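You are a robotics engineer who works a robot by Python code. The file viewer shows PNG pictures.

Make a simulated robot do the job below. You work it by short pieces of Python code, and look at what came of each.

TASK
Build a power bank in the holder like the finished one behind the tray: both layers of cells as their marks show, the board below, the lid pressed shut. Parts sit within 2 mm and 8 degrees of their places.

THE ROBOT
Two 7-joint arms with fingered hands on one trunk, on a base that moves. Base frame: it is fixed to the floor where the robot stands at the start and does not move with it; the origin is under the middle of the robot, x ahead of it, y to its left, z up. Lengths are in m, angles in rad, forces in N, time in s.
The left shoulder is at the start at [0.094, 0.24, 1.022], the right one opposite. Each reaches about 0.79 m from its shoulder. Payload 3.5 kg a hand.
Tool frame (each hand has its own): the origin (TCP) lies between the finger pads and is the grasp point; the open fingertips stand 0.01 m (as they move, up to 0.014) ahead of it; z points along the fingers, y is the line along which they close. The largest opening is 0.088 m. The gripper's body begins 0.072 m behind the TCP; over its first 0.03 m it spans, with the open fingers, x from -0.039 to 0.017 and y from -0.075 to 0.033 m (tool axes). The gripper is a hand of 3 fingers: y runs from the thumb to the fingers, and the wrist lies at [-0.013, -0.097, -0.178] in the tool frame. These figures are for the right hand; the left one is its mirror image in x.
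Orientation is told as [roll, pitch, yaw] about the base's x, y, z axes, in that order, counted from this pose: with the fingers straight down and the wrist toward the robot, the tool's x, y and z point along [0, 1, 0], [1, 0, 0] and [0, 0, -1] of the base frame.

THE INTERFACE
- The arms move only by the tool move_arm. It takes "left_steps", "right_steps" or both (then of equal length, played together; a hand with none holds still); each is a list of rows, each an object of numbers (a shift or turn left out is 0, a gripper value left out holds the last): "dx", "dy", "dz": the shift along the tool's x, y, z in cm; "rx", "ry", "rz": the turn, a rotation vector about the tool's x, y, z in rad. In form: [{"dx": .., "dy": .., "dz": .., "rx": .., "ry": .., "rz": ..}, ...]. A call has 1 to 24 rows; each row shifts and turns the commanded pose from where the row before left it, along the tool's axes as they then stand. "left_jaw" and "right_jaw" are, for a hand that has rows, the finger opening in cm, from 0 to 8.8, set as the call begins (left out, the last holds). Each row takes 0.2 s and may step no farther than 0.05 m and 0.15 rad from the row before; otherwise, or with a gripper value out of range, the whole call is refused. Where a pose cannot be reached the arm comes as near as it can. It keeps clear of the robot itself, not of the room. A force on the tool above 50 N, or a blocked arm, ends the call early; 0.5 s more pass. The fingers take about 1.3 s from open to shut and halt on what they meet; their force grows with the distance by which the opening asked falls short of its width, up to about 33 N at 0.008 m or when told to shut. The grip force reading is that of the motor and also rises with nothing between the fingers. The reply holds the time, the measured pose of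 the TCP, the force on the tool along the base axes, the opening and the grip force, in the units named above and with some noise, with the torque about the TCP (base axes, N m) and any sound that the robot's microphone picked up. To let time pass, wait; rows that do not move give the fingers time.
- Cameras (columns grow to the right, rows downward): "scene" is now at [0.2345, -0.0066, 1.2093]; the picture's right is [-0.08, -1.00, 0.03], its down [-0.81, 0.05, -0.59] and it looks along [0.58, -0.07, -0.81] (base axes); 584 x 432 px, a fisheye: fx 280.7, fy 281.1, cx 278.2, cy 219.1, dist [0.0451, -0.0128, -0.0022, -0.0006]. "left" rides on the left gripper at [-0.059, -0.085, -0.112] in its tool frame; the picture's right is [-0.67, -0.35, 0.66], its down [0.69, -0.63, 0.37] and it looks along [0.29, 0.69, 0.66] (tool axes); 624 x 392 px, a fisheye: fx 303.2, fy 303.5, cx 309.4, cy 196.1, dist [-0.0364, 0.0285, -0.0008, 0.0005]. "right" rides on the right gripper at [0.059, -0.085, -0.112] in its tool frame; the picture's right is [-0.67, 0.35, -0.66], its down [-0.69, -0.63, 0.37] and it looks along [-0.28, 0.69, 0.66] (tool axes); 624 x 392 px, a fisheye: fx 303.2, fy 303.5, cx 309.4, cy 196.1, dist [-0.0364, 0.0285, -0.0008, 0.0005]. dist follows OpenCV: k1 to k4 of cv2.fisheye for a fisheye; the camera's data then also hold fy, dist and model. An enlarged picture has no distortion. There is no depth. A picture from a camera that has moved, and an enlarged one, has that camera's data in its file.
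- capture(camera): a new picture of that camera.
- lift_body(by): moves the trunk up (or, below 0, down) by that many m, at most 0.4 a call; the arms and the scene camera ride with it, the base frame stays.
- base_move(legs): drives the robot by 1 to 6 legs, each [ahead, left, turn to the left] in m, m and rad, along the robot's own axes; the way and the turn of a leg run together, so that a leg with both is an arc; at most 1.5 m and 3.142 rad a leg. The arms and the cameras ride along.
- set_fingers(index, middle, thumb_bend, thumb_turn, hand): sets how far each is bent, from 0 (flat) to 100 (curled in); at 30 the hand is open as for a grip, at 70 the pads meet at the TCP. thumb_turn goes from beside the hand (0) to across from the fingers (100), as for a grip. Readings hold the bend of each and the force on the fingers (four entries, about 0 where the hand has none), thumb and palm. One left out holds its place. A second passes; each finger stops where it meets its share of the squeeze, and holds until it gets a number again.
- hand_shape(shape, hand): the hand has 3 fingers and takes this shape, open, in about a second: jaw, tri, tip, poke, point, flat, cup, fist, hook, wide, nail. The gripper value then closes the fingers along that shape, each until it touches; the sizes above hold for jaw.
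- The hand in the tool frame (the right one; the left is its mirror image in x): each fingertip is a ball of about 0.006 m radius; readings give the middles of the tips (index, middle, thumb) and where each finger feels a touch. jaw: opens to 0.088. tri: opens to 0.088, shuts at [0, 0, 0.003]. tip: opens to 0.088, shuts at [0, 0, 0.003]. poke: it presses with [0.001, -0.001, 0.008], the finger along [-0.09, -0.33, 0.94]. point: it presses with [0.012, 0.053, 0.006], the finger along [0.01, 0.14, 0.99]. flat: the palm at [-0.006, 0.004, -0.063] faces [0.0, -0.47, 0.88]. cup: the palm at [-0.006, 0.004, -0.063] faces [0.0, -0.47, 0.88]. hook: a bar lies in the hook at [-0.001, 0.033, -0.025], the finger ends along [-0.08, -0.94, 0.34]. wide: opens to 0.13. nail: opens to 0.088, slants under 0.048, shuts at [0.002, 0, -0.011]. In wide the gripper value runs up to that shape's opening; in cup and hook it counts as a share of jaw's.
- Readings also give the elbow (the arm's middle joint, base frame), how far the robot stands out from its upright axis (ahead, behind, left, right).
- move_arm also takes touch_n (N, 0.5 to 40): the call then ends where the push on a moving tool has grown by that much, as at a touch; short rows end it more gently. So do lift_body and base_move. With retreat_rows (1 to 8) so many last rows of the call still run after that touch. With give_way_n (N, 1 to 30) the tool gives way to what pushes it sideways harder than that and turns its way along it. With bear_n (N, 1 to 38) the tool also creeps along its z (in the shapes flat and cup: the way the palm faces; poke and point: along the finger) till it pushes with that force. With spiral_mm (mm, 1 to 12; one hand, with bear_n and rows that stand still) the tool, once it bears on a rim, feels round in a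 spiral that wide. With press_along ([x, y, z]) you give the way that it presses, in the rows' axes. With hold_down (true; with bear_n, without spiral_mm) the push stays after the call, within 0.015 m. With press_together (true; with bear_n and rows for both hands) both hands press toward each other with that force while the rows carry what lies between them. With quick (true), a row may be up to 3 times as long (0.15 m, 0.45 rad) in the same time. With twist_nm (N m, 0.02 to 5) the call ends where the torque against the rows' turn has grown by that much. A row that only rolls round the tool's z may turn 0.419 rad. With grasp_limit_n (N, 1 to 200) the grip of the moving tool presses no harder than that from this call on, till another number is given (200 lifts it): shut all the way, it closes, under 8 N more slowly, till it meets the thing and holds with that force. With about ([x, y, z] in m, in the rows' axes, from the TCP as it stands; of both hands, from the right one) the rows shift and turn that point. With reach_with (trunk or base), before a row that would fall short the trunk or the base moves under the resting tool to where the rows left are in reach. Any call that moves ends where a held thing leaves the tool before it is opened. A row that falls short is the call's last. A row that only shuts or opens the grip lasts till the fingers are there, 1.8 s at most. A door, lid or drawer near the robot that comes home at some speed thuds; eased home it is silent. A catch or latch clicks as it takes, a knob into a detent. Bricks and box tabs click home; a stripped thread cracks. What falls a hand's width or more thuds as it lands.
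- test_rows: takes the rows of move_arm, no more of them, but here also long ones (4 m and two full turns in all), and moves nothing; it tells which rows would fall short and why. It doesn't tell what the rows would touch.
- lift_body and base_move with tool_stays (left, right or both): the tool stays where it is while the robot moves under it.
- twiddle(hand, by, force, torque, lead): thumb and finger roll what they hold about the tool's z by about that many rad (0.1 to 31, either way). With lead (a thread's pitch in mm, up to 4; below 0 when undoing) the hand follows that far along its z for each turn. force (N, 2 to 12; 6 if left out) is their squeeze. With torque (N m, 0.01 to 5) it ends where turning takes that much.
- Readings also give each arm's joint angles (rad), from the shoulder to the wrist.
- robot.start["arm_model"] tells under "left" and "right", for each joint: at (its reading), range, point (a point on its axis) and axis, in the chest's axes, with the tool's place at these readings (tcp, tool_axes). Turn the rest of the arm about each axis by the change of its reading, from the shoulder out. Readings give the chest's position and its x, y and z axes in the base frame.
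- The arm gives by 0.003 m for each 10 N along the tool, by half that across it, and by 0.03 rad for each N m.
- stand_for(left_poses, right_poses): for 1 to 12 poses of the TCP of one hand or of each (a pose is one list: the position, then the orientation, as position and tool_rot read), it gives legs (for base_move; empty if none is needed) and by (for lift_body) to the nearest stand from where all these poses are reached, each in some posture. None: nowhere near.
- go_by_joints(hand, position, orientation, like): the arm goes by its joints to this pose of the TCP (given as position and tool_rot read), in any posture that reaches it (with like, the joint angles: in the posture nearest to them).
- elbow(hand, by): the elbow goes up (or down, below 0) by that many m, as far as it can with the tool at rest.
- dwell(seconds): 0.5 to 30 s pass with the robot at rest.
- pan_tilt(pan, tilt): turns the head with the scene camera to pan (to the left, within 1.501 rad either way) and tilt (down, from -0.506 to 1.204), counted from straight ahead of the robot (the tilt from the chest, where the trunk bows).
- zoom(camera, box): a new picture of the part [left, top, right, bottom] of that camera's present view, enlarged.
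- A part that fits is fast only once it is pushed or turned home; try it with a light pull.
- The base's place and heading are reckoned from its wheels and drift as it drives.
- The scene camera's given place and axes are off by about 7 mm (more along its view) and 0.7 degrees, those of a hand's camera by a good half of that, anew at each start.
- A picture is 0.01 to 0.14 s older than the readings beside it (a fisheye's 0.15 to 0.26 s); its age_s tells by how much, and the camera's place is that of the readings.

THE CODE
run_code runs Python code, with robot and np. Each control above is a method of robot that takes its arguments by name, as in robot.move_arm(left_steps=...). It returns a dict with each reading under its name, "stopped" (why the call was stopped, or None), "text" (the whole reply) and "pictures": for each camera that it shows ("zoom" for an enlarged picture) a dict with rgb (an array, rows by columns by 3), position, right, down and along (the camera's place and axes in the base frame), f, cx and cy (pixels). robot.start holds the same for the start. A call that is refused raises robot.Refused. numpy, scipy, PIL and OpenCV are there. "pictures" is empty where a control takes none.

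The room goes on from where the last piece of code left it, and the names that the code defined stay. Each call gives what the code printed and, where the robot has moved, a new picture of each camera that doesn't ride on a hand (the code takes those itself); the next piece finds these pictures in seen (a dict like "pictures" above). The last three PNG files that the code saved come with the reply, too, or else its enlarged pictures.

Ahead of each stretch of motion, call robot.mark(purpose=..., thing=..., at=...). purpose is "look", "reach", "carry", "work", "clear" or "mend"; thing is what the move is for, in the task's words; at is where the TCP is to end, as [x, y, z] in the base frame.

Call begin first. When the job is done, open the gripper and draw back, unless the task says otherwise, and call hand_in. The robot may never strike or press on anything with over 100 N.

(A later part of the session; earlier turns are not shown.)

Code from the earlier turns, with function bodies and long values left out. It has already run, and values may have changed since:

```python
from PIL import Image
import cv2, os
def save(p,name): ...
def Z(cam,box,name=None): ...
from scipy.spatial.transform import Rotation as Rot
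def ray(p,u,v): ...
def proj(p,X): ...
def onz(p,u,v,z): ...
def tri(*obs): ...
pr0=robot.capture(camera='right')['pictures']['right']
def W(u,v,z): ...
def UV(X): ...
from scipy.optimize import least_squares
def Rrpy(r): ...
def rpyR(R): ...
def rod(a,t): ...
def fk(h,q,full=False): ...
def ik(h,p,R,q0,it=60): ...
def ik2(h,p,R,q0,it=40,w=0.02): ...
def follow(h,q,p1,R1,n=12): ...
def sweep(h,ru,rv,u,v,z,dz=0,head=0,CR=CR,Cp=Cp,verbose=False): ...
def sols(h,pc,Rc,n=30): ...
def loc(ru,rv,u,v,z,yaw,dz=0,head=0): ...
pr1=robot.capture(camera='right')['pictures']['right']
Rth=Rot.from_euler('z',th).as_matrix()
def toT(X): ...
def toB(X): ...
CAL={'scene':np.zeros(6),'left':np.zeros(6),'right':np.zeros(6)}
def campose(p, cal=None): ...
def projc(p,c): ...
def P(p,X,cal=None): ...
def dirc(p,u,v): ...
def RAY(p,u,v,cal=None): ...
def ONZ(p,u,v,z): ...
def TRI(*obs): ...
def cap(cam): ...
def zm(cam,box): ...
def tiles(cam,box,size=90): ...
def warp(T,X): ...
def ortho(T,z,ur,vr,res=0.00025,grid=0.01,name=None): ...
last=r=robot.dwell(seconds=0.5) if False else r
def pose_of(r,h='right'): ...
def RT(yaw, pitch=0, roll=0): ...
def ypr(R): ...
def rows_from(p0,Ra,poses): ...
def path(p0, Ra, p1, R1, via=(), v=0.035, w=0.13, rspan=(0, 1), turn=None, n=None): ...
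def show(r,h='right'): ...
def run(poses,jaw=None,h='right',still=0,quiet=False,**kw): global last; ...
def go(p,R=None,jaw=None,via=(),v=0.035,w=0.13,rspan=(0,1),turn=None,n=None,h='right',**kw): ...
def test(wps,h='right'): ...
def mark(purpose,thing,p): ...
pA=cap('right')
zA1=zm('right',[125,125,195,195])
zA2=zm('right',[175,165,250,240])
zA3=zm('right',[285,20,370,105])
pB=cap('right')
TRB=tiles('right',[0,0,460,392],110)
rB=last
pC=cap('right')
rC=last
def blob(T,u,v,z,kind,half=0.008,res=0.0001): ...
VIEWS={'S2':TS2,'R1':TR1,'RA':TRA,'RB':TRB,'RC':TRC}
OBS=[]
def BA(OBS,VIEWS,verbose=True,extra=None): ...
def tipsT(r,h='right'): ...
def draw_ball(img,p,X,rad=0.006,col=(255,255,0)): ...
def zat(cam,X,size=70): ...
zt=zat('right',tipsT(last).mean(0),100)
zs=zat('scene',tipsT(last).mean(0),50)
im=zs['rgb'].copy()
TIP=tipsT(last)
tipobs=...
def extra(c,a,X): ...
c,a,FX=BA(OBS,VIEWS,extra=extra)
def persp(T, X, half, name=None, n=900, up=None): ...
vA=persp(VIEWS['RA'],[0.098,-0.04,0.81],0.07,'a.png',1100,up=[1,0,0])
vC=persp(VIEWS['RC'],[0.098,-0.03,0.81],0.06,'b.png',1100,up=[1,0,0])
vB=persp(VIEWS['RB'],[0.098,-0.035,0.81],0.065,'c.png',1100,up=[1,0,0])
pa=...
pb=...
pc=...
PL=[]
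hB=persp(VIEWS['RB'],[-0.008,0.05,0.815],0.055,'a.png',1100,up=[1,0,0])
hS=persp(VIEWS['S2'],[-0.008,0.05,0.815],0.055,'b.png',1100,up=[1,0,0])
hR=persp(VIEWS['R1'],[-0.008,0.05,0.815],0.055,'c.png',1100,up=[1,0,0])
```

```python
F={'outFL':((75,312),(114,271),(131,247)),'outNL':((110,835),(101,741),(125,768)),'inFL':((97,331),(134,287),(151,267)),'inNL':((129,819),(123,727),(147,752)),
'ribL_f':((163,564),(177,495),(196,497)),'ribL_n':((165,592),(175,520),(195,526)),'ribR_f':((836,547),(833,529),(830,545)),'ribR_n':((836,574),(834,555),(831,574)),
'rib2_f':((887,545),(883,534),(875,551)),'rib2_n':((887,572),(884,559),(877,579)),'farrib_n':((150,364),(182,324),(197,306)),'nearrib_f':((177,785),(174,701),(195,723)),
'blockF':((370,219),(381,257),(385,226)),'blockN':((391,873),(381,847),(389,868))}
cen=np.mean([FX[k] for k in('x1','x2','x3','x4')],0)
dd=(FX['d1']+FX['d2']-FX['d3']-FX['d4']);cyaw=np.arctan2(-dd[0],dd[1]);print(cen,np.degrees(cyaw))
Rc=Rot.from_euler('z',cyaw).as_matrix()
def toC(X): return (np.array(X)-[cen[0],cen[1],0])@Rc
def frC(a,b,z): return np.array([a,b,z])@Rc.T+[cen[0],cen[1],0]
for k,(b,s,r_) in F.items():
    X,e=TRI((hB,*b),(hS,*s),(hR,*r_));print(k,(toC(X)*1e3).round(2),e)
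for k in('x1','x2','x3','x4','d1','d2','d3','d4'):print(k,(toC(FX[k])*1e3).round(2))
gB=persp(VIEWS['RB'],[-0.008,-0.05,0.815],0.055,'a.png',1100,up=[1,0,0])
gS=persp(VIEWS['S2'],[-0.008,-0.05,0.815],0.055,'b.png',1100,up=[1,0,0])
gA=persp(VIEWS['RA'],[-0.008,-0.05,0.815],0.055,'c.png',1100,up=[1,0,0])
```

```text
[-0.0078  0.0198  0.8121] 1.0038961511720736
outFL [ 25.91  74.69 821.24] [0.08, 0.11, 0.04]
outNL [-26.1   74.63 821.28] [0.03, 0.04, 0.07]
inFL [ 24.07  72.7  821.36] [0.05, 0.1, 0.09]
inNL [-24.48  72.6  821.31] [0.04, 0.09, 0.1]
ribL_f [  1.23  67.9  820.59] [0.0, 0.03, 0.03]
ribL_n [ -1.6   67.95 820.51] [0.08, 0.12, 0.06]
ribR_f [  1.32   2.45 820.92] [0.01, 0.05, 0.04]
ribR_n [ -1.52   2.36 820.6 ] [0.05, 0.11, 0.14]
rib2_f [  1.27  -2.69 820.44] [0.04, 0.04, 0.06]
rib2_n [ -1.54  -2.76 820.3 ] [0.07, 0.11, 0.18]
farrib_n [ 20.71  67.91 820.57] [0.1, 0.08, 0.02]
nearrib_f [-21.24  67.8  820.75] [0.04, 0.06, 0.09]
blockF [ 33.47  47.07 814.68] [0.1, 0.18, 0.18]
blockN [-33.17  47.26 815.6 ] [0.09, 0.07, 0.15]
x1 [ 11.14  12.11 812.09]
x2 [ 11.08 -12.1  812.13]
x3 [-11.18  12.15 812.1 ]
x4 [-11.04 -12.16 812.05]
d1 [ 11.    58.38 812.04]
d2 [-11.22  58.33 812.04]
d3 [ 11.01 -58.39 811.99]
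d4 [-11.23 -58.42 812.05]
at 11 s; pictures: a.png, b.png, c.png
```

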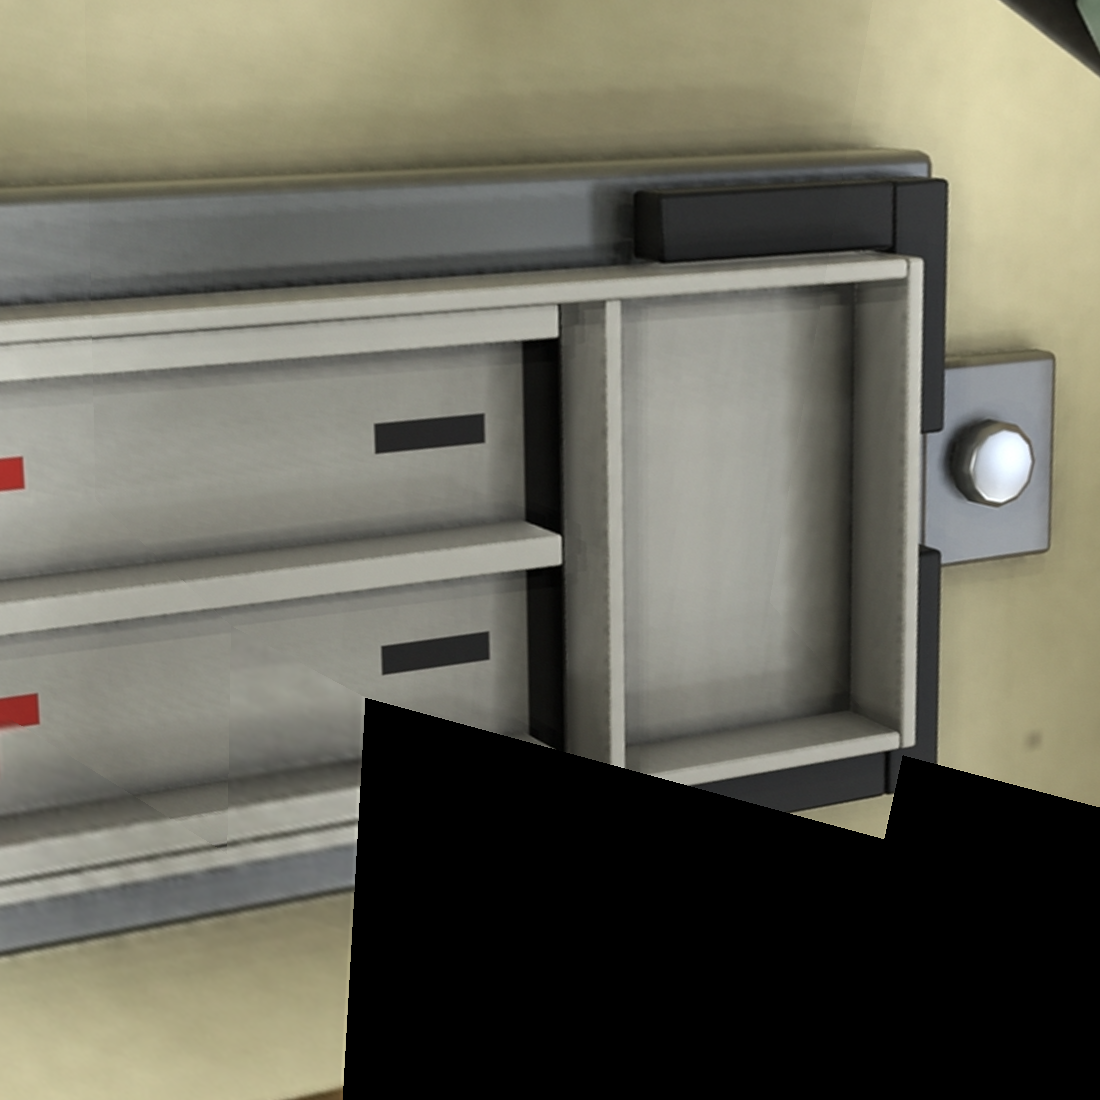

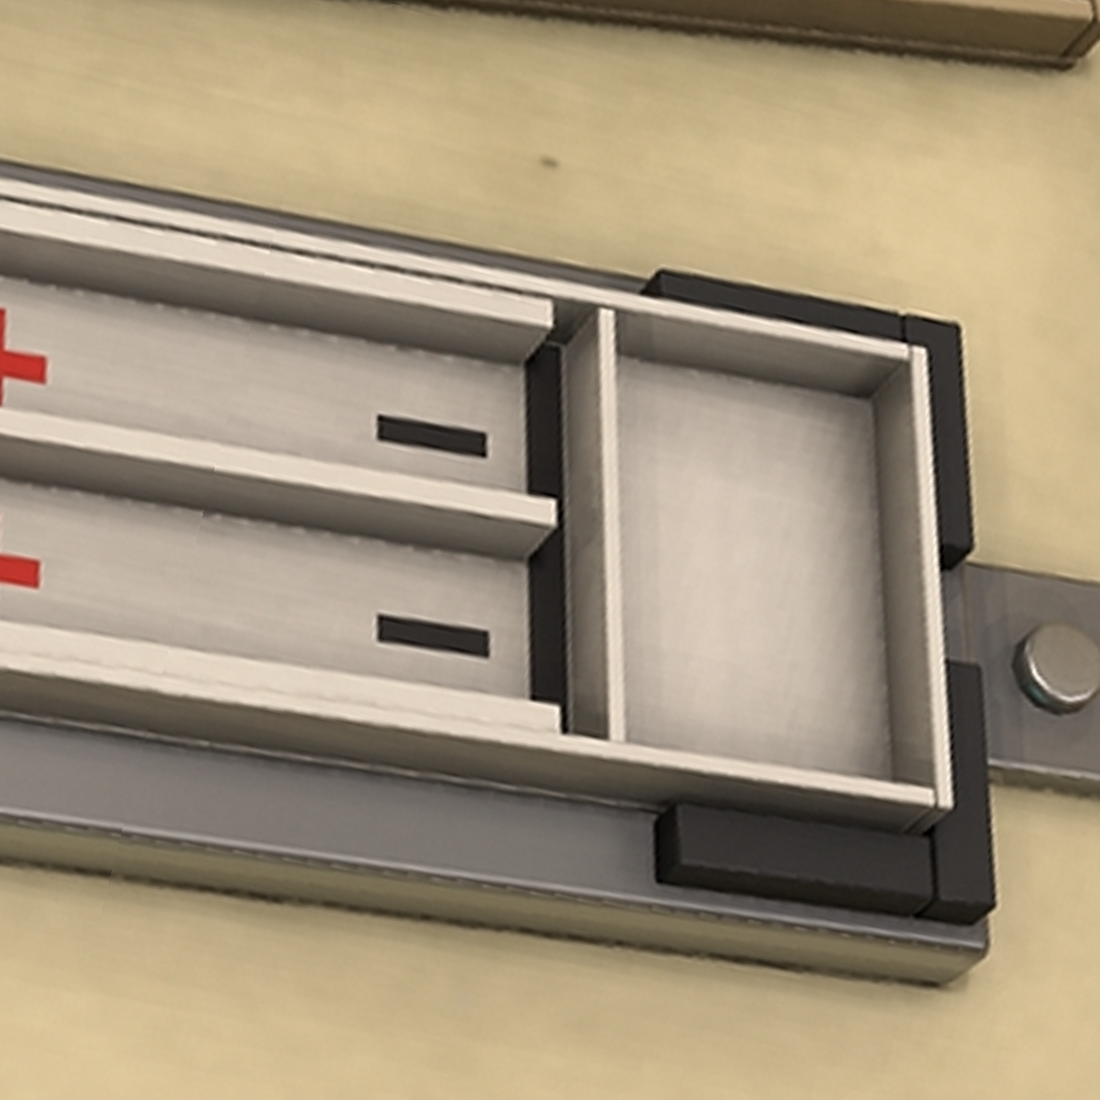

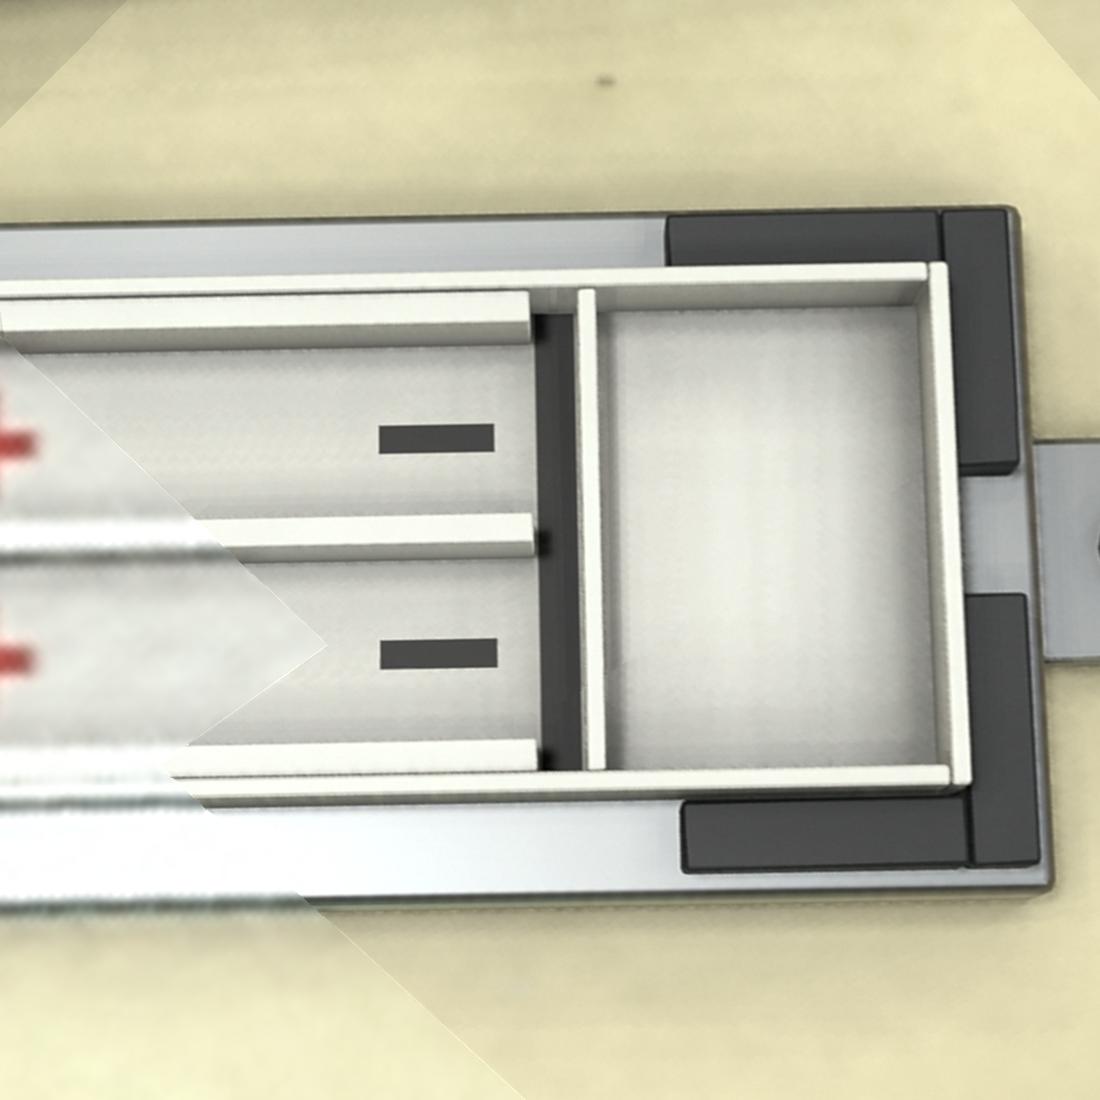

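```python
F={'outFR':((923,258),(926,348),(947,262)),'outNR':((914,746),(951,807),(971,783)),'inFR':((907,277),(910,360),(927,280)),'inNR':((899,732),(934,791),(949,766)),
'div_fl':((606,301),(599,309),(578,290)),'div_fr':((621,300),(614,310),(594,289)),'rib_f':((561,535),(556,499),(534,513)),'rib_n':((562,565),(557,526),(535,541))}
for k,(b,s,r_) in F.items():
    X,e=TRI((gB,*b),(gS,*s),(gA,*r_));print(k,(toC(X)*1e3).round(2),e)
Xs=[0.275,-0.04,0.81]
mA=persp(VIEWS['RA'],Xs,0.05,'a.png',1000,up=[1,0,0])
mC=persp(VIEWS['RC'],Xs,0.05,'b.png',1000,up=[1,0,0])
mB=persp(VIEWS['RB'],Xs,0.05,'c.png',1000,up=[1,0,0])
```

```text
outFR [  25.9  -109.9   821.36] [0.08, 0.05, 0.09]
outNR [ -26.12 -109.76  821.43] [0.04, 0.05, 0.04]
inFR [  24.06 -107.86  821.48] [0.11, 0.09, 0.13]
inNR [ -24.44 -107.95  821.17] [0.09, 0.18, 0.2]
div_fl [ 23.78 -73.17 820.97] [0.11, 0.09, 0.12]
div_fr [ 23.81 -74.73 821.18] [0.09, 0.06, 0.09]
rib_f [  1.32 -68.25 820.6 ] [0.04, 0.06, 0.07]
rib_n [ -1.61 -68.29 820.64] [0.08, 0.01, 0.09]
at 11 s; pictures: a.png, b.png, c.png
```

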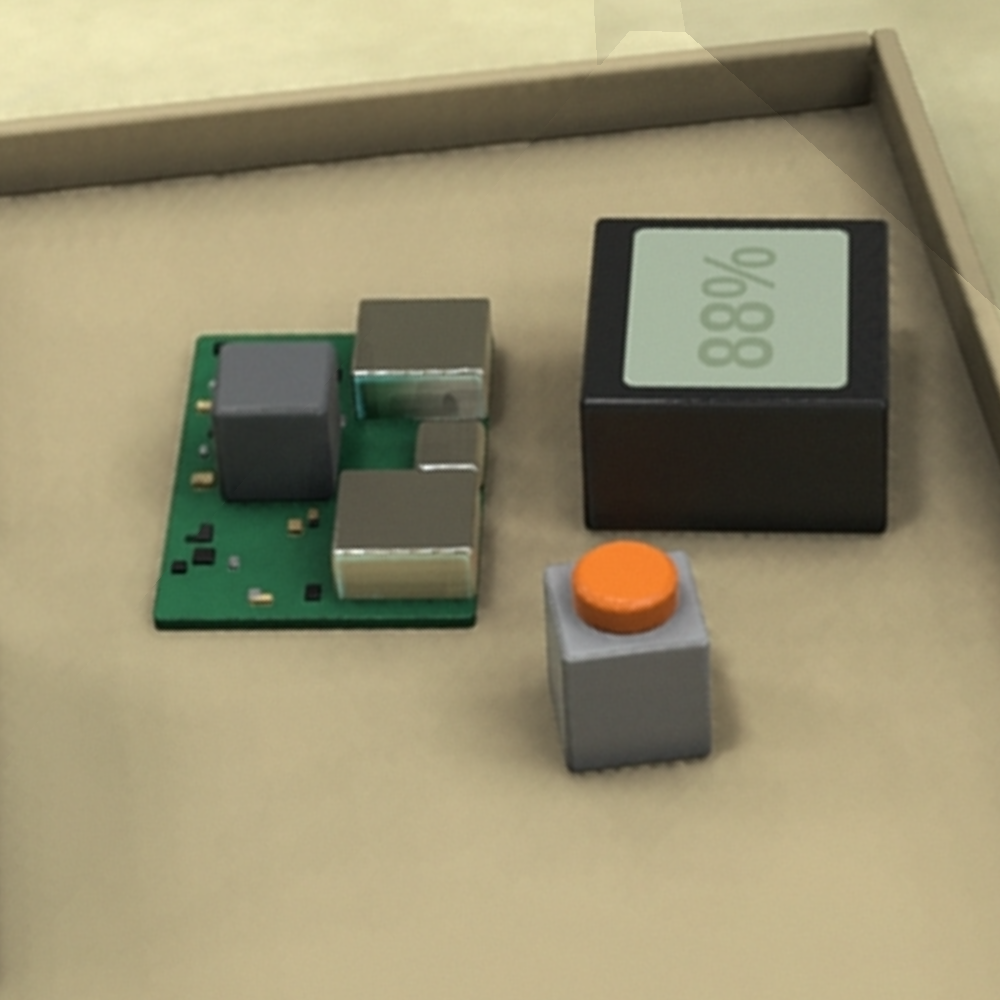

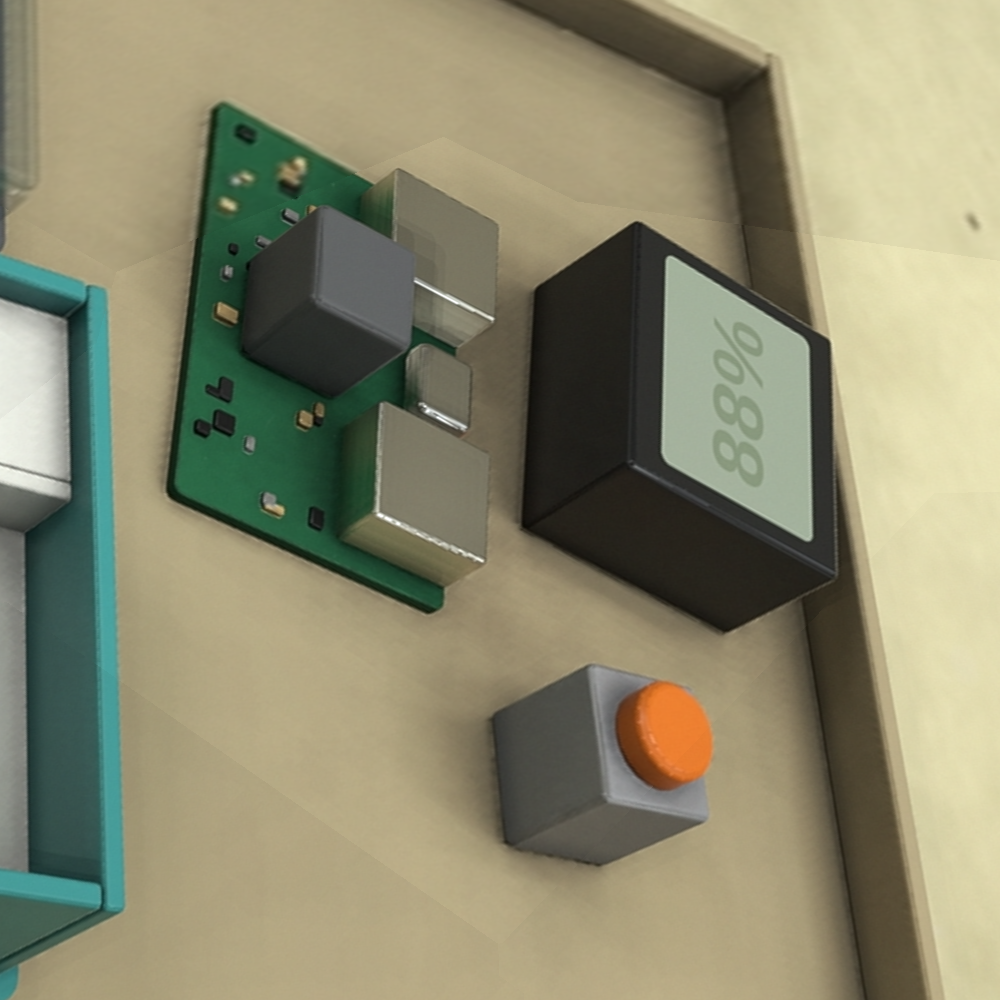

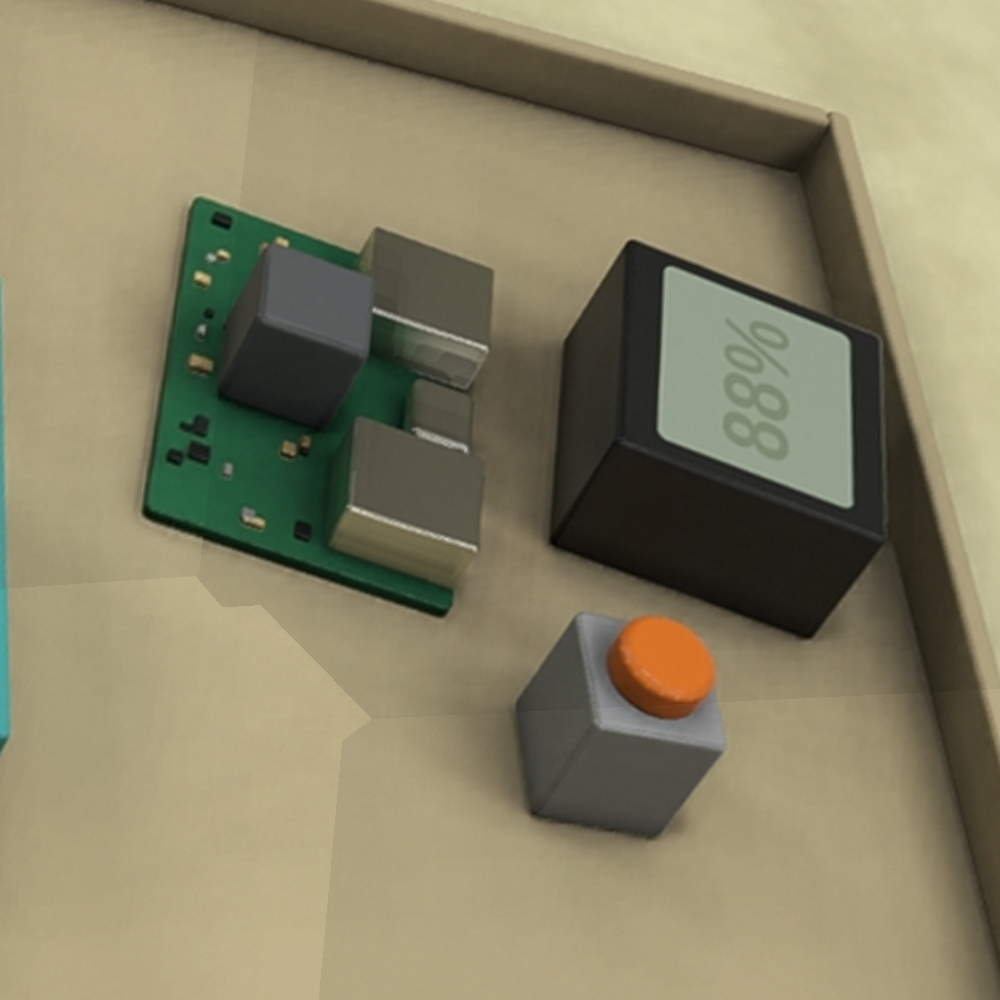

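```python
pT,RTl=pose_of(last)
def on_toolx(p,u,v,x,pT=pT,RTl=RTl):
    o,d=RAY(p,u,v);o=RTl.T@(o-pT);d=RTl.T@d;return (o+d*(x-o[0])/d[0])*1e3
for n,(u,v,x) in dict(mDIP=(698,520,-0.0165),mPIP=(826,392,-0.0165),iDIP=(632,412,-0.002),iPIP=(713,287,0.0),tIP=(355,447,-0.0075),tnail=(352,562,0),tnail2=(320,515,0),tback=(300,470,0),tback2=(258,400,0),tfront=(424,505,0)).items():
    print(n,on_toolx(zs,u*.584,v*.584,x).round(1))
for n,(u,v,x) in dict(iDIP=(587,48,0.0125),tIP=(415,725,0.0075)).items():
    print(n,on_toolx(zt,u*.624,v*.624,x).round(1))
print(on_toolx(vC,754,600,0.0125),on_toolx(vC,1030,600,0.0125),on_toolx(vC,357,862,0.0075))
# tray rim and small parts
print('rim',TRI((mA,884,33),(mC,771,57),(mB,838,116)))
F={'b_FL':((197,336),(218,102),(195,197)),'b_NL':((155,620),(168,487),(144,508)),'b_NR':((476,618),(443,598),(452,601)),
'cube_NL':((214,407),(315,298),(262,312)),'cube_FL':((221,342),(322,207),(275,243)),'cube_NR':((333,407),(412,340),(367,351)),'cube_FR':((335,343),(414,252),(374,279)),
'usb_NL':((334,548),(378,514),(350,507)),'usb_NR':((475,550),(485,563),(476,547)),'usb2_FR':((490,298),(498,222),(493,268)),
'd_FL':((598,220),(637,223),(630,241)),'d_NL':((583,401),(631,464),(619,441)),'d_NR':((888,402),(836,578),(886,540)),'d_FR':((887,221),(829,342),(881,335)),
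'k_NL':((565,658),(606,797),(597,725)),'k_NR':((709,643),(708,819),(725,750)),'k_FL':((545,567),(591,665),(579,613)),'k_top':((624,573),(676,732),(665,659))}
SM={}
for k,(a_,c_,b_) in F.items():
    X,e=TRI((mA,*a_),(mC,*c_),(mB,*b_));SM[k]=X;print(k,(X*1e3).round(2),e)
```

```text
mDIP [-16.5  23.2  -6.8]
mPIP [-16.5  35.2 -27.8]
iDIP [ -2.   17.8 -11.8]
iPIP [  0.   25.3 -30.5]
tIP [ -7.5 -19.8 -16.8]
tnail [  0.  -15.   13.5]
tnail2 [  0.  -20.3   3.6]
tback [  0.  -23.8  -5.3]
tback2 [  0.  -30.5 -18.8]
tfront [ 0.  -6.6  3.8]
iDIP [12.5 17.1 -9.2]
tIP [  7.5 -23.7 -15.5]
[12.5    18.5906 -8.1558] [ 12.5     30.643  -24.5636] [  7.5    -22.5418 -14.5696]
rim (array([ 0.3568, -0.0841,  0.8112]), [0.04, 0.1, 0.11])
b_FL [311.88  -7.08 804.4 ] [0.08, 0.05, 0.05]
b_NL [265.9   -5.36 803.39] [0.03, 0.03, 0.02]
b_NR [265.24 -37.51 803.75] [0.66, 0.41, 0.26]
cube_NL [282.93 -11.42 816.83] [0.06, 0.15, 0.16]
cube_FL [293.48 -11.8  817.05] [0.16, 0.24, 0.33]
cube_NR [283.68 -23.28 815.93] [0.17, 0.34, 0.36]
cube_FR [294.06 -23.29 816.25] [0.11, 0.14, 0.08]
usb_NL [266.49 -23.68 811.28] [0.13, 0.04, 0.17]
usb_NR [266.69 -37.42 810.57] [0.17, 0.16, 0.31]
usb2_FR [308.68 -38.95 810.71] [0.13, 0.14, 0.09]
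d_FL [309.06 -50.7  819.91] [0.04, 0.08, 0.04]
d_NL [277.98 -48.64 819.86] [0.03, 0.15, 0.12]
d_NR [276.01 -78.63 819.86] [0.08, 0.07, 0.03]
d_FR [307.43 -80.79 819.78] [0.13, 0.16, 0.28]
k_NL [241.86 -46.4  817.53] [0.07, 0.12, 0.09]
k_NR [243.51 -59.8  817.45] [0.09, 0.15, 0.06]
k_FL [254.94 -44.66 817.78] [0.08, 0.09, 0.06]
k_top [248.96 -51.99 821.41] [0.17, 0.09, 0.25]
at 11 s; pictures: none, as the robot has not moved
```

```python
def nomcam(p):
    return campose(p,np.zeros(6))
def mount(r,p):
    pt,Rt=pose_of(r);o,R=nomcam(p);return Rt.T@(o-pt),Rt.T@R
for rr,pp in ((r,pr1),(rB,pB),(rC,pC)):
    pp['cam']='right';m_=mount(rr,pp);print(m_[0]*1e3,Rot.from_matrix(m_[1]).as_rotvec())
MT=mount(rC,pC)
def tool_from(p):
    o,R=nomcam(p);Rt=R@MT[1].T;return o-Rt@MT[0],Rt
for pp in(pA,pB,TRB[-1],pC,zt): a_,b_=tool_from(pp);print(a_*1e3,ypr(b_))
print(robot.capture(camera='right').keys())
seq=[([0.109,-0.049,0.82],RT(-83)),([0.109,-0.049,0.86],RT(-83))]+[([0.109-0.029*i,-0.049,0.86],RT(-83-46.5*i)) for i in(1,2,3,4)]+[([-0.007,-0.051,0.83],RT(-269))]
test(seq)
seq=[([0.109,-0.049,0.82],RT(-83)),([0.109,-0.049,0.86],RT(-83))]+[([0.109-0.029*i,-0.049,0.86],RT(-83+43.5*i)) for i in(1,2,3,4)]+[([-0.007,-0.051,0.83],RT(91))]
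test(seq)
```

```text
[  59.4242  -83.949  -112.1677] [-0.7286  0.8163  2.2845]
[  60.7299  -85.1157 -112.0425] [-0.7255  0.8187  2.2837]
[  58.5075  -86.7003 -113.821 ] [-0.7229  0.8163  2.2813]
[  22.541  -109.5087  963.2428] [-0.2346  0.1613 -0.0072]
[ 63.8744 -41.1005 914.734 ] [-42.0681  -0.5946   0.2467]
[ 63.8744 -41.1005 914.734 ] [-42.0681  -0.5946   0.2467]
[ 94.3275  15.6769 862.4   ] [-84.2248   0.2865  -0.3438]
[ 94.3275  15.6769 862.4   ] [-84.2248   0.2865  -0.3438]
dict_keys(['stopped', 'text', 'taken', 'pictures'])
every row is in reach
right fingertips at the last pose, as now bent (base frame): [[0.665, 0.226, 0.826], [0.676, 0.234, 0.826], [0.683, 0.209, 0.826]]
right hand would fall short: row 6, 7 (row 6: joint 7 at its end (1 is at the shoulder); short by 0.025 m and 0.646 rad; another posture of the arm reaches the last pose; with reach_with the robot looks for a place from which the rows are in reach)
right fingertips at the last pose, as now bent (base frame): [[0.665, 0.226, 0.826], [0.676, 0.234, 0.826], [0.683, 0.209, 0.826]]
at 11 s; pictures: scene
```

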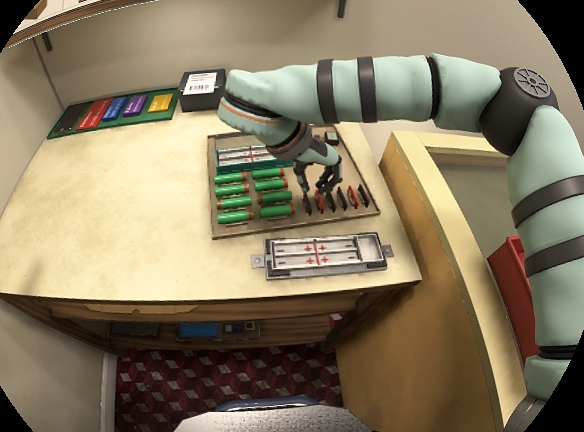

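```python
for i in range(3):
    last=robot.dwell(seconds=0.5);show(last);pp=cap('right');m_=mount(last,pp);print(m_[0]*1e3,Rot.from_matrix(m_[1]).as_rotvec(),nomcam(pp)[0]*1e3,last['chest position'])
print(nomcam(pC)[0]*1e3)
```

```text
t 11.0 uvz [ 94.5  15.8 862.3] ypr [-84.11   0.29  -0.23] F [-0.1 -1.   0.5] w 0.012 g 0.1 ff [0.0, 0.1, 0.1, 0.0, 0.0, 0.0] q [2.084, 0.66, -1.677, 1.562, -2.409, 2.374, -1.299] stop None
   > left_mean force: [-0.02, -0.03, -0.08]
   > right_mean force: [-0.02, -0.07, -0.2]
[  58.6895  -86.6353 -113.8039] [-0.7246  0.8156  2.2811] [144.5233 107.4666 976.3   ] [0.2628, 0.1432, 1.0325]
t 11.5 uvz [ 94.5  15.7 862.3] ypr [-84.11   0.29  -0.23] F [-0.1 -0.5 -0.4] w 0.012 g 0.1 ff [0.1, 0.0, 0.0, 0.0, 0.0, 0.0] q [2.084, 0.66, -1.677, 1.562, -2.409, 2.374, -1.299] stop None
   > left_mean force: [0.09, 0.17, -0.06]
   > right_mean force: [-0.13, -0.14, 0.16]
[  58.7542  -86.7116 -113.8038] [-0.7245  0.8156  2.281 ] [144.5233 107.4666 976.3   ] [0.2628, 0.1432, 1.0325]
t 12.0 uvz [ 94.5  15.7 862.3] ypr [-84.11   0.29  -0.23] F [-0.3 -0.4 -0.1] w 0.012 g 0.0 ff [0.0, 0.0, 0.0, 0.0, 0.0, 0.0] q [2.084, 0.66, -1.677, 1.562, -2.409, 2.374, -1.299] stop None
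   > left_mean force: [0.57, 0.28, 0.11]
   > right_mean force: [0.16, -0.12, -0.15]
[  58.7542  -86.7116 -113.8038] [-0.7245  0.8156  2.281 ] [144.5233 107.4666 976.3   ] [0.2628, 0.1432, 1.0325]
[144.5493 107.3276 976.3   ]
at 12 s; pictures: scene
```

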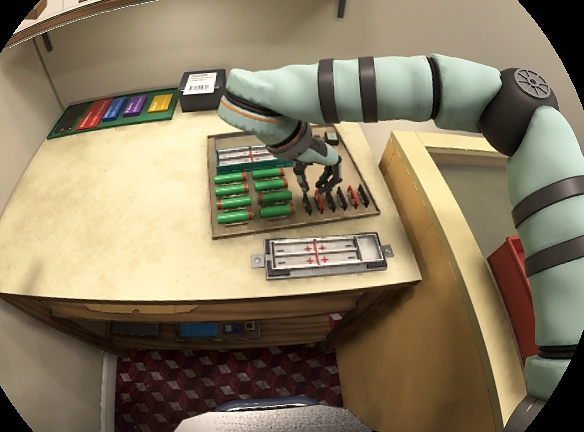

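```python
pr0['cam']='right';m_=mount(robot.start,pr0);print('start',m_[0]*1e3,Rot.from_matrix(m_[1]).as_rotvec())
READ={'R1':pose_of(r),'RA':(np.array([0.020,-0.110,0.9646]),RT(-0.11,0.23,0)),'RB':pose_of(rB),'RC':pose_of(rC)}
for k in READ:
    o,R=nomcam(VIEWS[k][0]);pt,Rt=READ[k];print(k,Rt.T@(o-pt)*1e3,Rot.from_matrix(Rt.T@R).as_rotvec())
M0=(np.array([0.059,-0.085,-0.112]),Rot.from_rotvec([-0.7255,0.817,2.283]).as_matrix())
def fit_hyp(alpha,sp=1e-5,sr=2e-5,foc=False):
    fn=sorted({o[1] for o in OBS});vn=['R1','RA','RB','RC','S2']
    base={}
    for k in vn:
        o,R=nomcam(VIEWS[k][0])
        if k!='S2':
            pt,Rt=READ[k];o2,R2=pt+Rt@M0[0],Rt@M0[1]
            o=o+(o2-o)*alpha[0];R=Rot.from_rotvec(Rot.from_matrix(R2@R.T).as_rotvec()*alpha[1]).as_matrix()@R
        base[k]=(o,R)
    x0=np.r_[CAL['scene'],CAL['right'],0,0,np.ravel([FX[f] for f in fn])]
    def res(x):
        X=dict(zip(fn,x[14:].reshape(-1,3)));out=[];PO={}
        for k in vn:
            c_=x[:6] if k=='S2' else x[6:12];o,R=base[k];PO[k]=(o+R@c_[:3],R@Rot.from_rotvec(c_[3:]).as_matrix())
        for v_,f_,d,s in OBS:
            o,R=PO[v_];e=R.T@(X[f_]-o);k=1+(x[12] if v_=='S2' else x[13]);e=e*[k,k,1];out.append(np.cross(e/np.linalg.norm(e),d)/s)
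        out+=[x[:6]/np.r_[[.006]*3,[.01]*3],x[6:12]/np.r_[[.003]*3,[.006]*3],x[12:14]/(0.01 if foc else 1e-6)]
        for grp in ('sp','xd'):
            zs_=np.array([X[f][2] for f in fn if (f[:2]=='sp' if grp=='sp' else f[0] in 'xd' and len(f)==2)]);out.append((zs_-zs_.mean())/0.0001)
        return np.concatenate(out)
    s=least_squares(res,x0,x_scale=0.001);return round(s.cost,1),(s.x[:14]*1e3).round(1)
for al in ((0,0),(1,1),(1,0),(0,1),(0.5,0.5),(-1,-1)):
    print(al,*fit_hyp(al));print('   foc',*fit_hyp(al,foc=True))
```

```text
start [  60.4869  -84.7262 -113.0913] [-0.7267  0.8163  2.2841]
R1 [  59.4242  -83.949  -112.1677] [-0.7286  0.8163  2.2845]
RA [  59.2058  -84.1638 -112.3631] [-0.7248  0.8173  2.2829]
RB [  60.7299  -85.1157 -112.0425] [-0.7255  0.8187  2.2837]
RC [  58.5075  -86.7003 -113.821 ] [-0.7229  0.8163  2.2813]
(0, 0) 611.5 [  4.6 -30.6 -47.5   0.   -4.   -7.5  36.8 -22.3 -29.1  12.8  -7.9   5.2  -0.    0. ]
   foc 604.5 [  4.1 -31.8 -42.8  -1.5  -3.1  -6.7  36.9 -22.6 -29.8  12.6  -7.1   6.1  -9.2   2. ]
(1, 1) 386.9 [  4.7 -16.3 -31.3  -2.3  -3.7  -6.9  21.7 -13.1 -15.2  11.   -6.7   5.4  -0.    0. ]
   foc 378.8 [  4.9 -17.7 -25.   -4.4  -4.   -7.3  22.3 -13.4 -15.7  11.2  -6.8   5.4 -13.7  -0.5]
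(1, 0) 835.3 [  6.9 -27.8 -44.5  -2.4  -5.3  -9.3  35.  -20.6 -26.6  10.8  -9.3   2.5  -0.    0. ]
   foc 825.7 [  6.4 -29.2 -38.9  -4.1  -4.3  -8.4  35.1 -21.  -27.4  10.6  -8.5   3.5 -11.1   2.2]
(0, 1) 400.0 [  2.4 -19.5 -34.8   0.1  -2.5  -5.1  23.9 -15.  -18.1  13.   -5.3   8.1  -0.   -0. ]
   foc 393.5 [  2.8 -20.6 -29.2  -1.8  -3.1  -5.7  24.5 -15.2 -18.4  13.3  -5.6   7.8 -12.2  -1.1]
(0.5, 0.5) 468.7 [  4.7 -23.5 -39.4  -1.1  -3.9  -7.2  29.2 -17.7 -22.1  11.9  -7.3   5.3  -0.    0. ]
   foc 462.1 [  4.5 -24.7 -33.8  -2.9  -3.6  -7.   29.6 -18.  -22.7  11.9  -7.    5.7 -11.4   0.7]
(-1, -1) 1070.1 [  4.4 -44.7 -63.7   2.4  -4.   -7.8  51.8 -31.3 -43.   14.5  -8.8   5.3  -0.    0. ]
   foc 1056.1 [  3.1 -45.8 -60.4   1.5  -1.9  -5.7  51.3 -31.8 -43.7  14.   -7.2   7.1  -5.    4.5]
at 12 s; pictures: none, as the robot has not moved
```

```python
M0=(np.array([0.0593,-0.0849,-0.1124]),Rot.from_rotvec([-0.7257,0.817,2.283]).as_matrix())
def rebase(p,tool):
    pt,Rt=tool;o=toB(pt+Rt@M0[0]);R=Rth@Rt@M0[1]
    if 'raw' not in p: p['raw']=(p['position'],p['right'],p['down'],p['along'])
    p.update(position=o,right=R[:,0],down=R[:,1],along=R[:,2],tool=tool);p.pop('adj',None);return p
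for k in READ:
    for p in VIEWS[k]: rebase(p,READ[k])
for p in VIEWS['S2']: p.pop('adj',None)
rebase(zt,READ['RC'])
def extra(c,a,X):
    out=[]
    for p,Y,d,s in tipobs:
        o,R=campose(p,c[p['cam']])
        if p['cam']=='scene':
            oc=campose(VIEWS['RC'][0],c['right'])[0];Y=oc+a['RC'][:3]+Rot.from_rotvec(a['RC'][3:]).as_matrix()@(Y-oc)
        e=R.T@(Y-o);out.append(np.cross(e/np.linalg.norm(e),d)/s)
    return np.concatenate(out)
import inspect
src_sig=np.r_[[.0008]*3,[.002]*3]
def BA2(OBS,VIEWS,extra):
    vn=sorted({o[0] for o in OBS});fn=sorted({o[1] for o in OBS})
    x0=np.r_[CAL['scene'],CAL['right'],np.zeros(6*len(vn)),np.ravel([FX[f] for f in fn])]
    def unpack(x): return {'scene':x[:6],'right':x[6:12]},dict(zip(vn,x[12:12+6*len(vn)].reshape(-1,6))),dict(zip(fn,x[12+6*len(vn):].reshape(-1,3)))
    def res(x):
        c,a,X=unpack(x);out=[];PO={}
        for v_ in vn:
            p=VIEWS[v_][0];o,R=campose(p,c[p['cam']]);PO[v_]=(o+a[v_][:3],Rot.from_rotvec(a[v_][3:]).as_matrix()@R)
        for v_,f_,d,s in OBS:
            o,R=PO[v_];e=R.T@(X[f_]-o);out.append(np.cross(e/np.linalg.norm(e),d)/s)
        out+=[c['scene']/np.r_[[.006]*3,[.01]*3],c['right']/np.r_[[.003]*3,[.007]*3]]
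        out+=[a[v_]/(src_sig if v_[0]=='R' else src_sig*0.1) for v_ in vn]
        for grp in ('sp','xd'):
            zs_=np.array([X[f][2] for f in fn if (f[:2]=='sp' if grp=='sp' else f[0] in 'xd' and len(f)==2)]);out.append((zs_-zs_.mean())/0.0001)
        out.append([(X['sp1'][2]-0.8)/0.0007]);out.append(extra(c,a,X))
        return np.concatenate(out)
    s=least_squares(res,x0,x_scale=0.001);c,a,X=unpack(s.x);sd=np.sqrt(np.diag(np.linalg.inv(s.jac.T@s.jac)))
    print('cost',s.cost);print('scene',c['scene']*1e3,sd[:6]*1e3);print('right',c['right']*1e3,sd[6:12]*1e3)
    for k in a: print(k,(a[k]*1e3).round(2))
    print({k:((X[k]-FX[k])*1e3).round(2).tolist() for k in X})
    return c,a,X
c2,a2,FX2=BA2(OBS,VIEWS,extra)
print(extra(c2,a2,FX2).round(1))
```

```text
cost 25.759656296481186
scene [ 0.9221  0.4957 -8.5332 -1.4967  0.7439 -7.1753] [1.1925 0.7996 1.4557 1.2706 2.1891 2.8831]
right [ 1.4077 -2.6349  3.8499 12.5589 -3.4882  5.0189] [0.4127 0.5081 0.8357 2.4417 1.7642 2.537 ]
R1 [ 0.9   0.72 -0.42 -0.33  1.91 -2.  ]
RA [ 0.37 -0.99  0.22  0.38 -0.54 -0.54]
RB [-0.03  0.46 -0.13 -0.46  1.3  -1.6 ]
RC [-1.14 -0.18  0.31 -3.01 -1.51  4.25]
S2 [-0.01 -0.01 -0.   -0.02  0.01 -0.02]
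{'d1': [-1.45, -0.57, 0.35], 'd2': [-1.51, -0.5, 0.35], 'd3': [-1.78, -0.94, 0.35], 'd4': [-1.83, -0.88, 0.35], 'fd1': [-1.06, -1.29, 0.33], 'fd2': [-0.98, -1.24, 0.23], 'scr': [-0.94, -1.84, 0.02], 'sp1': [-0.99, -2.29, 0.0], 'sp2': [-1.38, -0.92, -0.02], 'sp3': [-1.35, -1.88, 0.01], 'sp4': [-0.21, -1.25, -0.01], 'sp5': [-0.3, -1.56, -0.02], 'sp6': [-2.11, -1.19, -0.0], 'x1': [-1.58, -0.7, 0.35], 'x2': [-1.64, -0.77, 0.35], 'x3': [-1.64, -0.63, 0.36], 'x4': [-1.71, -0.71, 0.36]}
[ 0.1  0.1 -0.  -0.6  0.6 -0.1  0.1 -0.4  0.1  0.2  0.7  0.1 -0.4  0.5  0.1 -0.5  0.3  0.1]
at 12 s; pictures: none, as the robot has not moved
```

```python
A_=np.array([FX[k] for k in FX]);B_=np.array([FX2[k] for k in FX])
Rk,_=Rot.align_vectors(B_-B_.mean(0),A_-A_.mean(0));ang=Rk.as_rotvec()[2];Rk=Rot.from_euler('z',ang).as_matrix()
fix=lambda X:(np.array(X)-A_.mean(0))@Rk.T+B_.mean(0)
PL=[(fix(p),y+np.degrees(ang)) for p,y in PL];SM={k:fix(v) for k,v in SM.items()}
FX=FX2;CAL['scene']=c2['scene'].copy();CAL['right']=c2['right'].copy()
for vn in a2:
    for p in VIEWS[vn]: p['adj']=a2[vn]
cen=np.mean([FX[k] for k in('x1','x2','x3','x4')],0)
dd=(FX['d1']+FX['d2']-FX['d3']-FX['d4']);cyaw=np.arctan2(-dd[0],dd[1]);CY=np.degrees(cyaw);Rc=Rot.from_euler('z',cyaw).as_matrix()
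ZF=cen[2];print(cen,CY,[(p.round(4),round(y,1)) for p,y in PL])
def Rz(deg): return Rot.from_euler('z',np.radians(deg)).as_matrix()
def box_seg(c,R,size,which='all'):
    h=np.array(size)/2;V={s:np.array(c)+R@(h*s) for s in [(i,j,k) for i in(-1,1) for j in(-1,1) for k in(-1,1)]};S=[]
    for s in V:
        for ax in range(3):
            if s[ax]==-1:
                t=list(s);t[ax]=1;t=tuple(t)
                if which=='top' and not(s[2]==1 and t[2]==1): continue
                S.append((V[s],V[t],[(np.array(c)+R@(h*np.eye(3)[k]*s[k]),R[:,k]*s[k]) for k in range(3) if k!=ax]))
    return S
def rectC(a0,a1,b0,b1,z):
    q=[frC(a0/1e3,b0/1e3,z),frC(a1/1e3,b0/1e3,z),frC(a1/1e3,b1/1e3,z),frC(a0/1e3,b1/1e3,z)]
    return [(q[i],q[(i+1)%4],None) for i in range(4)]
def case_wire(dz=0):
    S=rectC(-26.05,25.95,-109.85,74.65,ZF+0.0093+dz)+rectC(-24.4,24.1,-107.9,72.65,ZF+0.0093+dz)+rectC(-24.4,24.1,-74.73,-73.17,ZF+0.009+dz)
    for b0,b1 in((2.4,67.9),(-68.27,-2.7)):
        for a0,a1 in((-1.55,1.3),(20.75,23.6),(-24.0,-21.2)): S+=rectC(a0,a1,b0,b1,ZF+0.0085+dz)
    return S
def overlay(p,layers,name,n=None,balls=None):
    h,w=p['rgb'].shape[:2];k=1 if n is None else n/w
    im=cv2.resize(p['rgb'],None,fx=k,fy=k,interpolation=cv2.INTER_CUBIC);o,_=campose(p)
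    for S,col in layers:
        for a_,b_,faces in S:
            if faces and not any((o-fc)@fn>0 for fc,fn in faces): continue
            q=(P(p,np.linspace(a_,b_,2 if p.get('model')!='fisheye' else 8))+0.5)*k-0.5
            if np.abs(q).max()<2e4: cv2.polylines(im,[(q*16).astype(np.int32)],False,col,1,cv2.LINE_AA,4)
    if balls is not None:
        q=dict(p,f=p['f']*k,cx=(p['cx']+.5)*k-.5,cy=(p['cy']+.5)*k-.5)
        for X in balls: draw_ball(im,q,X)
    if name: Image.fromarray(im).save(name)
    return im
def snap(cam,X,size=90):
    if cam=='right': p=rebase(dict(pA),pose_of(last))
    else: p=cap('scene')
    c_=P(p,X);W_,H_=(584,432) if cam=='scene' else (624,392)
    x=min(max(c_[0]-size/2,0),W_-size);y=min(max(c_[1]-size/2,0),H_-size)
    q=zm(cam,[x,y,x+size,y+size])
    return rebase(q,pose_of(last)) if cam=='right' else q
def scaled(p,n):
    k=n/p['rgb'].shape[1];return dict(p,rgb=cv2.resize(p['rgb'],(n,n),interpolation=cv2.INTER_CUBIC),f=p['f']*k,cx=(p['cx']+.5)*k-.5,cy=(p['cy']+.5)*k-.5)
PSZ=(0.047,0.003,0.0177)
def plate_w(top,yaw): return box_seg(np.array(top)-[0,0,PSZ[2]/2],Rz(yaw),PSZ)
POFF=np.array([-0.0015,-0.0007,0])
def plate_grasp(i,z):
    R=RT(PL[i][1]-90);p=PL[i][0]-R@POFF;p[2]=z;return p,R
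p,R=plate_grasp(5,0.837)
mark('reach','black contact plate',plate_grasp(5,0.820)[0])
go(p,R,jaw=0.88,via=[p+[0,0.01,0.025]],still=1)
h1=scaled(snap('right',PL[5][0],130),900);s1=scaled(snap('scene',PL[5][0],60),900)
L=[(sum([plate_w(*PL[i]) for i in (3,4,5)],[]),(0,255,255))]
overlay(h1,L,'a.png',balls=tipsT(last));overlay(s1,L,'b.png',balls=tipsT(last));print(last['right_fingertips'])
```

```text
[-0.0095  0.0191  0.8124] 0.8396905736663256 [(array([0.0989, 0.0191, 0.8209]), np.float64(6.6)), (array([ 0.1017, -0.0038,  0.821 ]), np.float64(6.7)), (array([ 0.1047, -0.0268,  0.8208]), np.float64(6.9)), (array([ 0.1075, -0.0497,  0.8207]), np.float64(6.9)), (array([ 0.1101, -0.0725,  0.821 ]), np.float64(6.6)), (array([ 0.113 , -0.0954,  0.8209]), np.float64(6.6))]
t 13.4 uvz [113.5 -95.8 837.1] ypr [-83.54   0.     0.11] F [-0.2 -0.2  0.3] w 0.0104 g 0.1 ff [0.1, 0.0, 0.0, 0.0, 0.0, 0.1] q [2.0, 0.934, -1.745, 1.695, -2.454, 2.194, -1.319] stop None
   > right joints allow a turn about the tool's z of: [4.363, -2.094]
[[0.0054, 0.0104, 0.0042], [-0.0088, 0.0111, 0.0028], [-0.0005, -0.0111, 0.0023]]
at 13 s; pictures: scene, a.png, b.png
```

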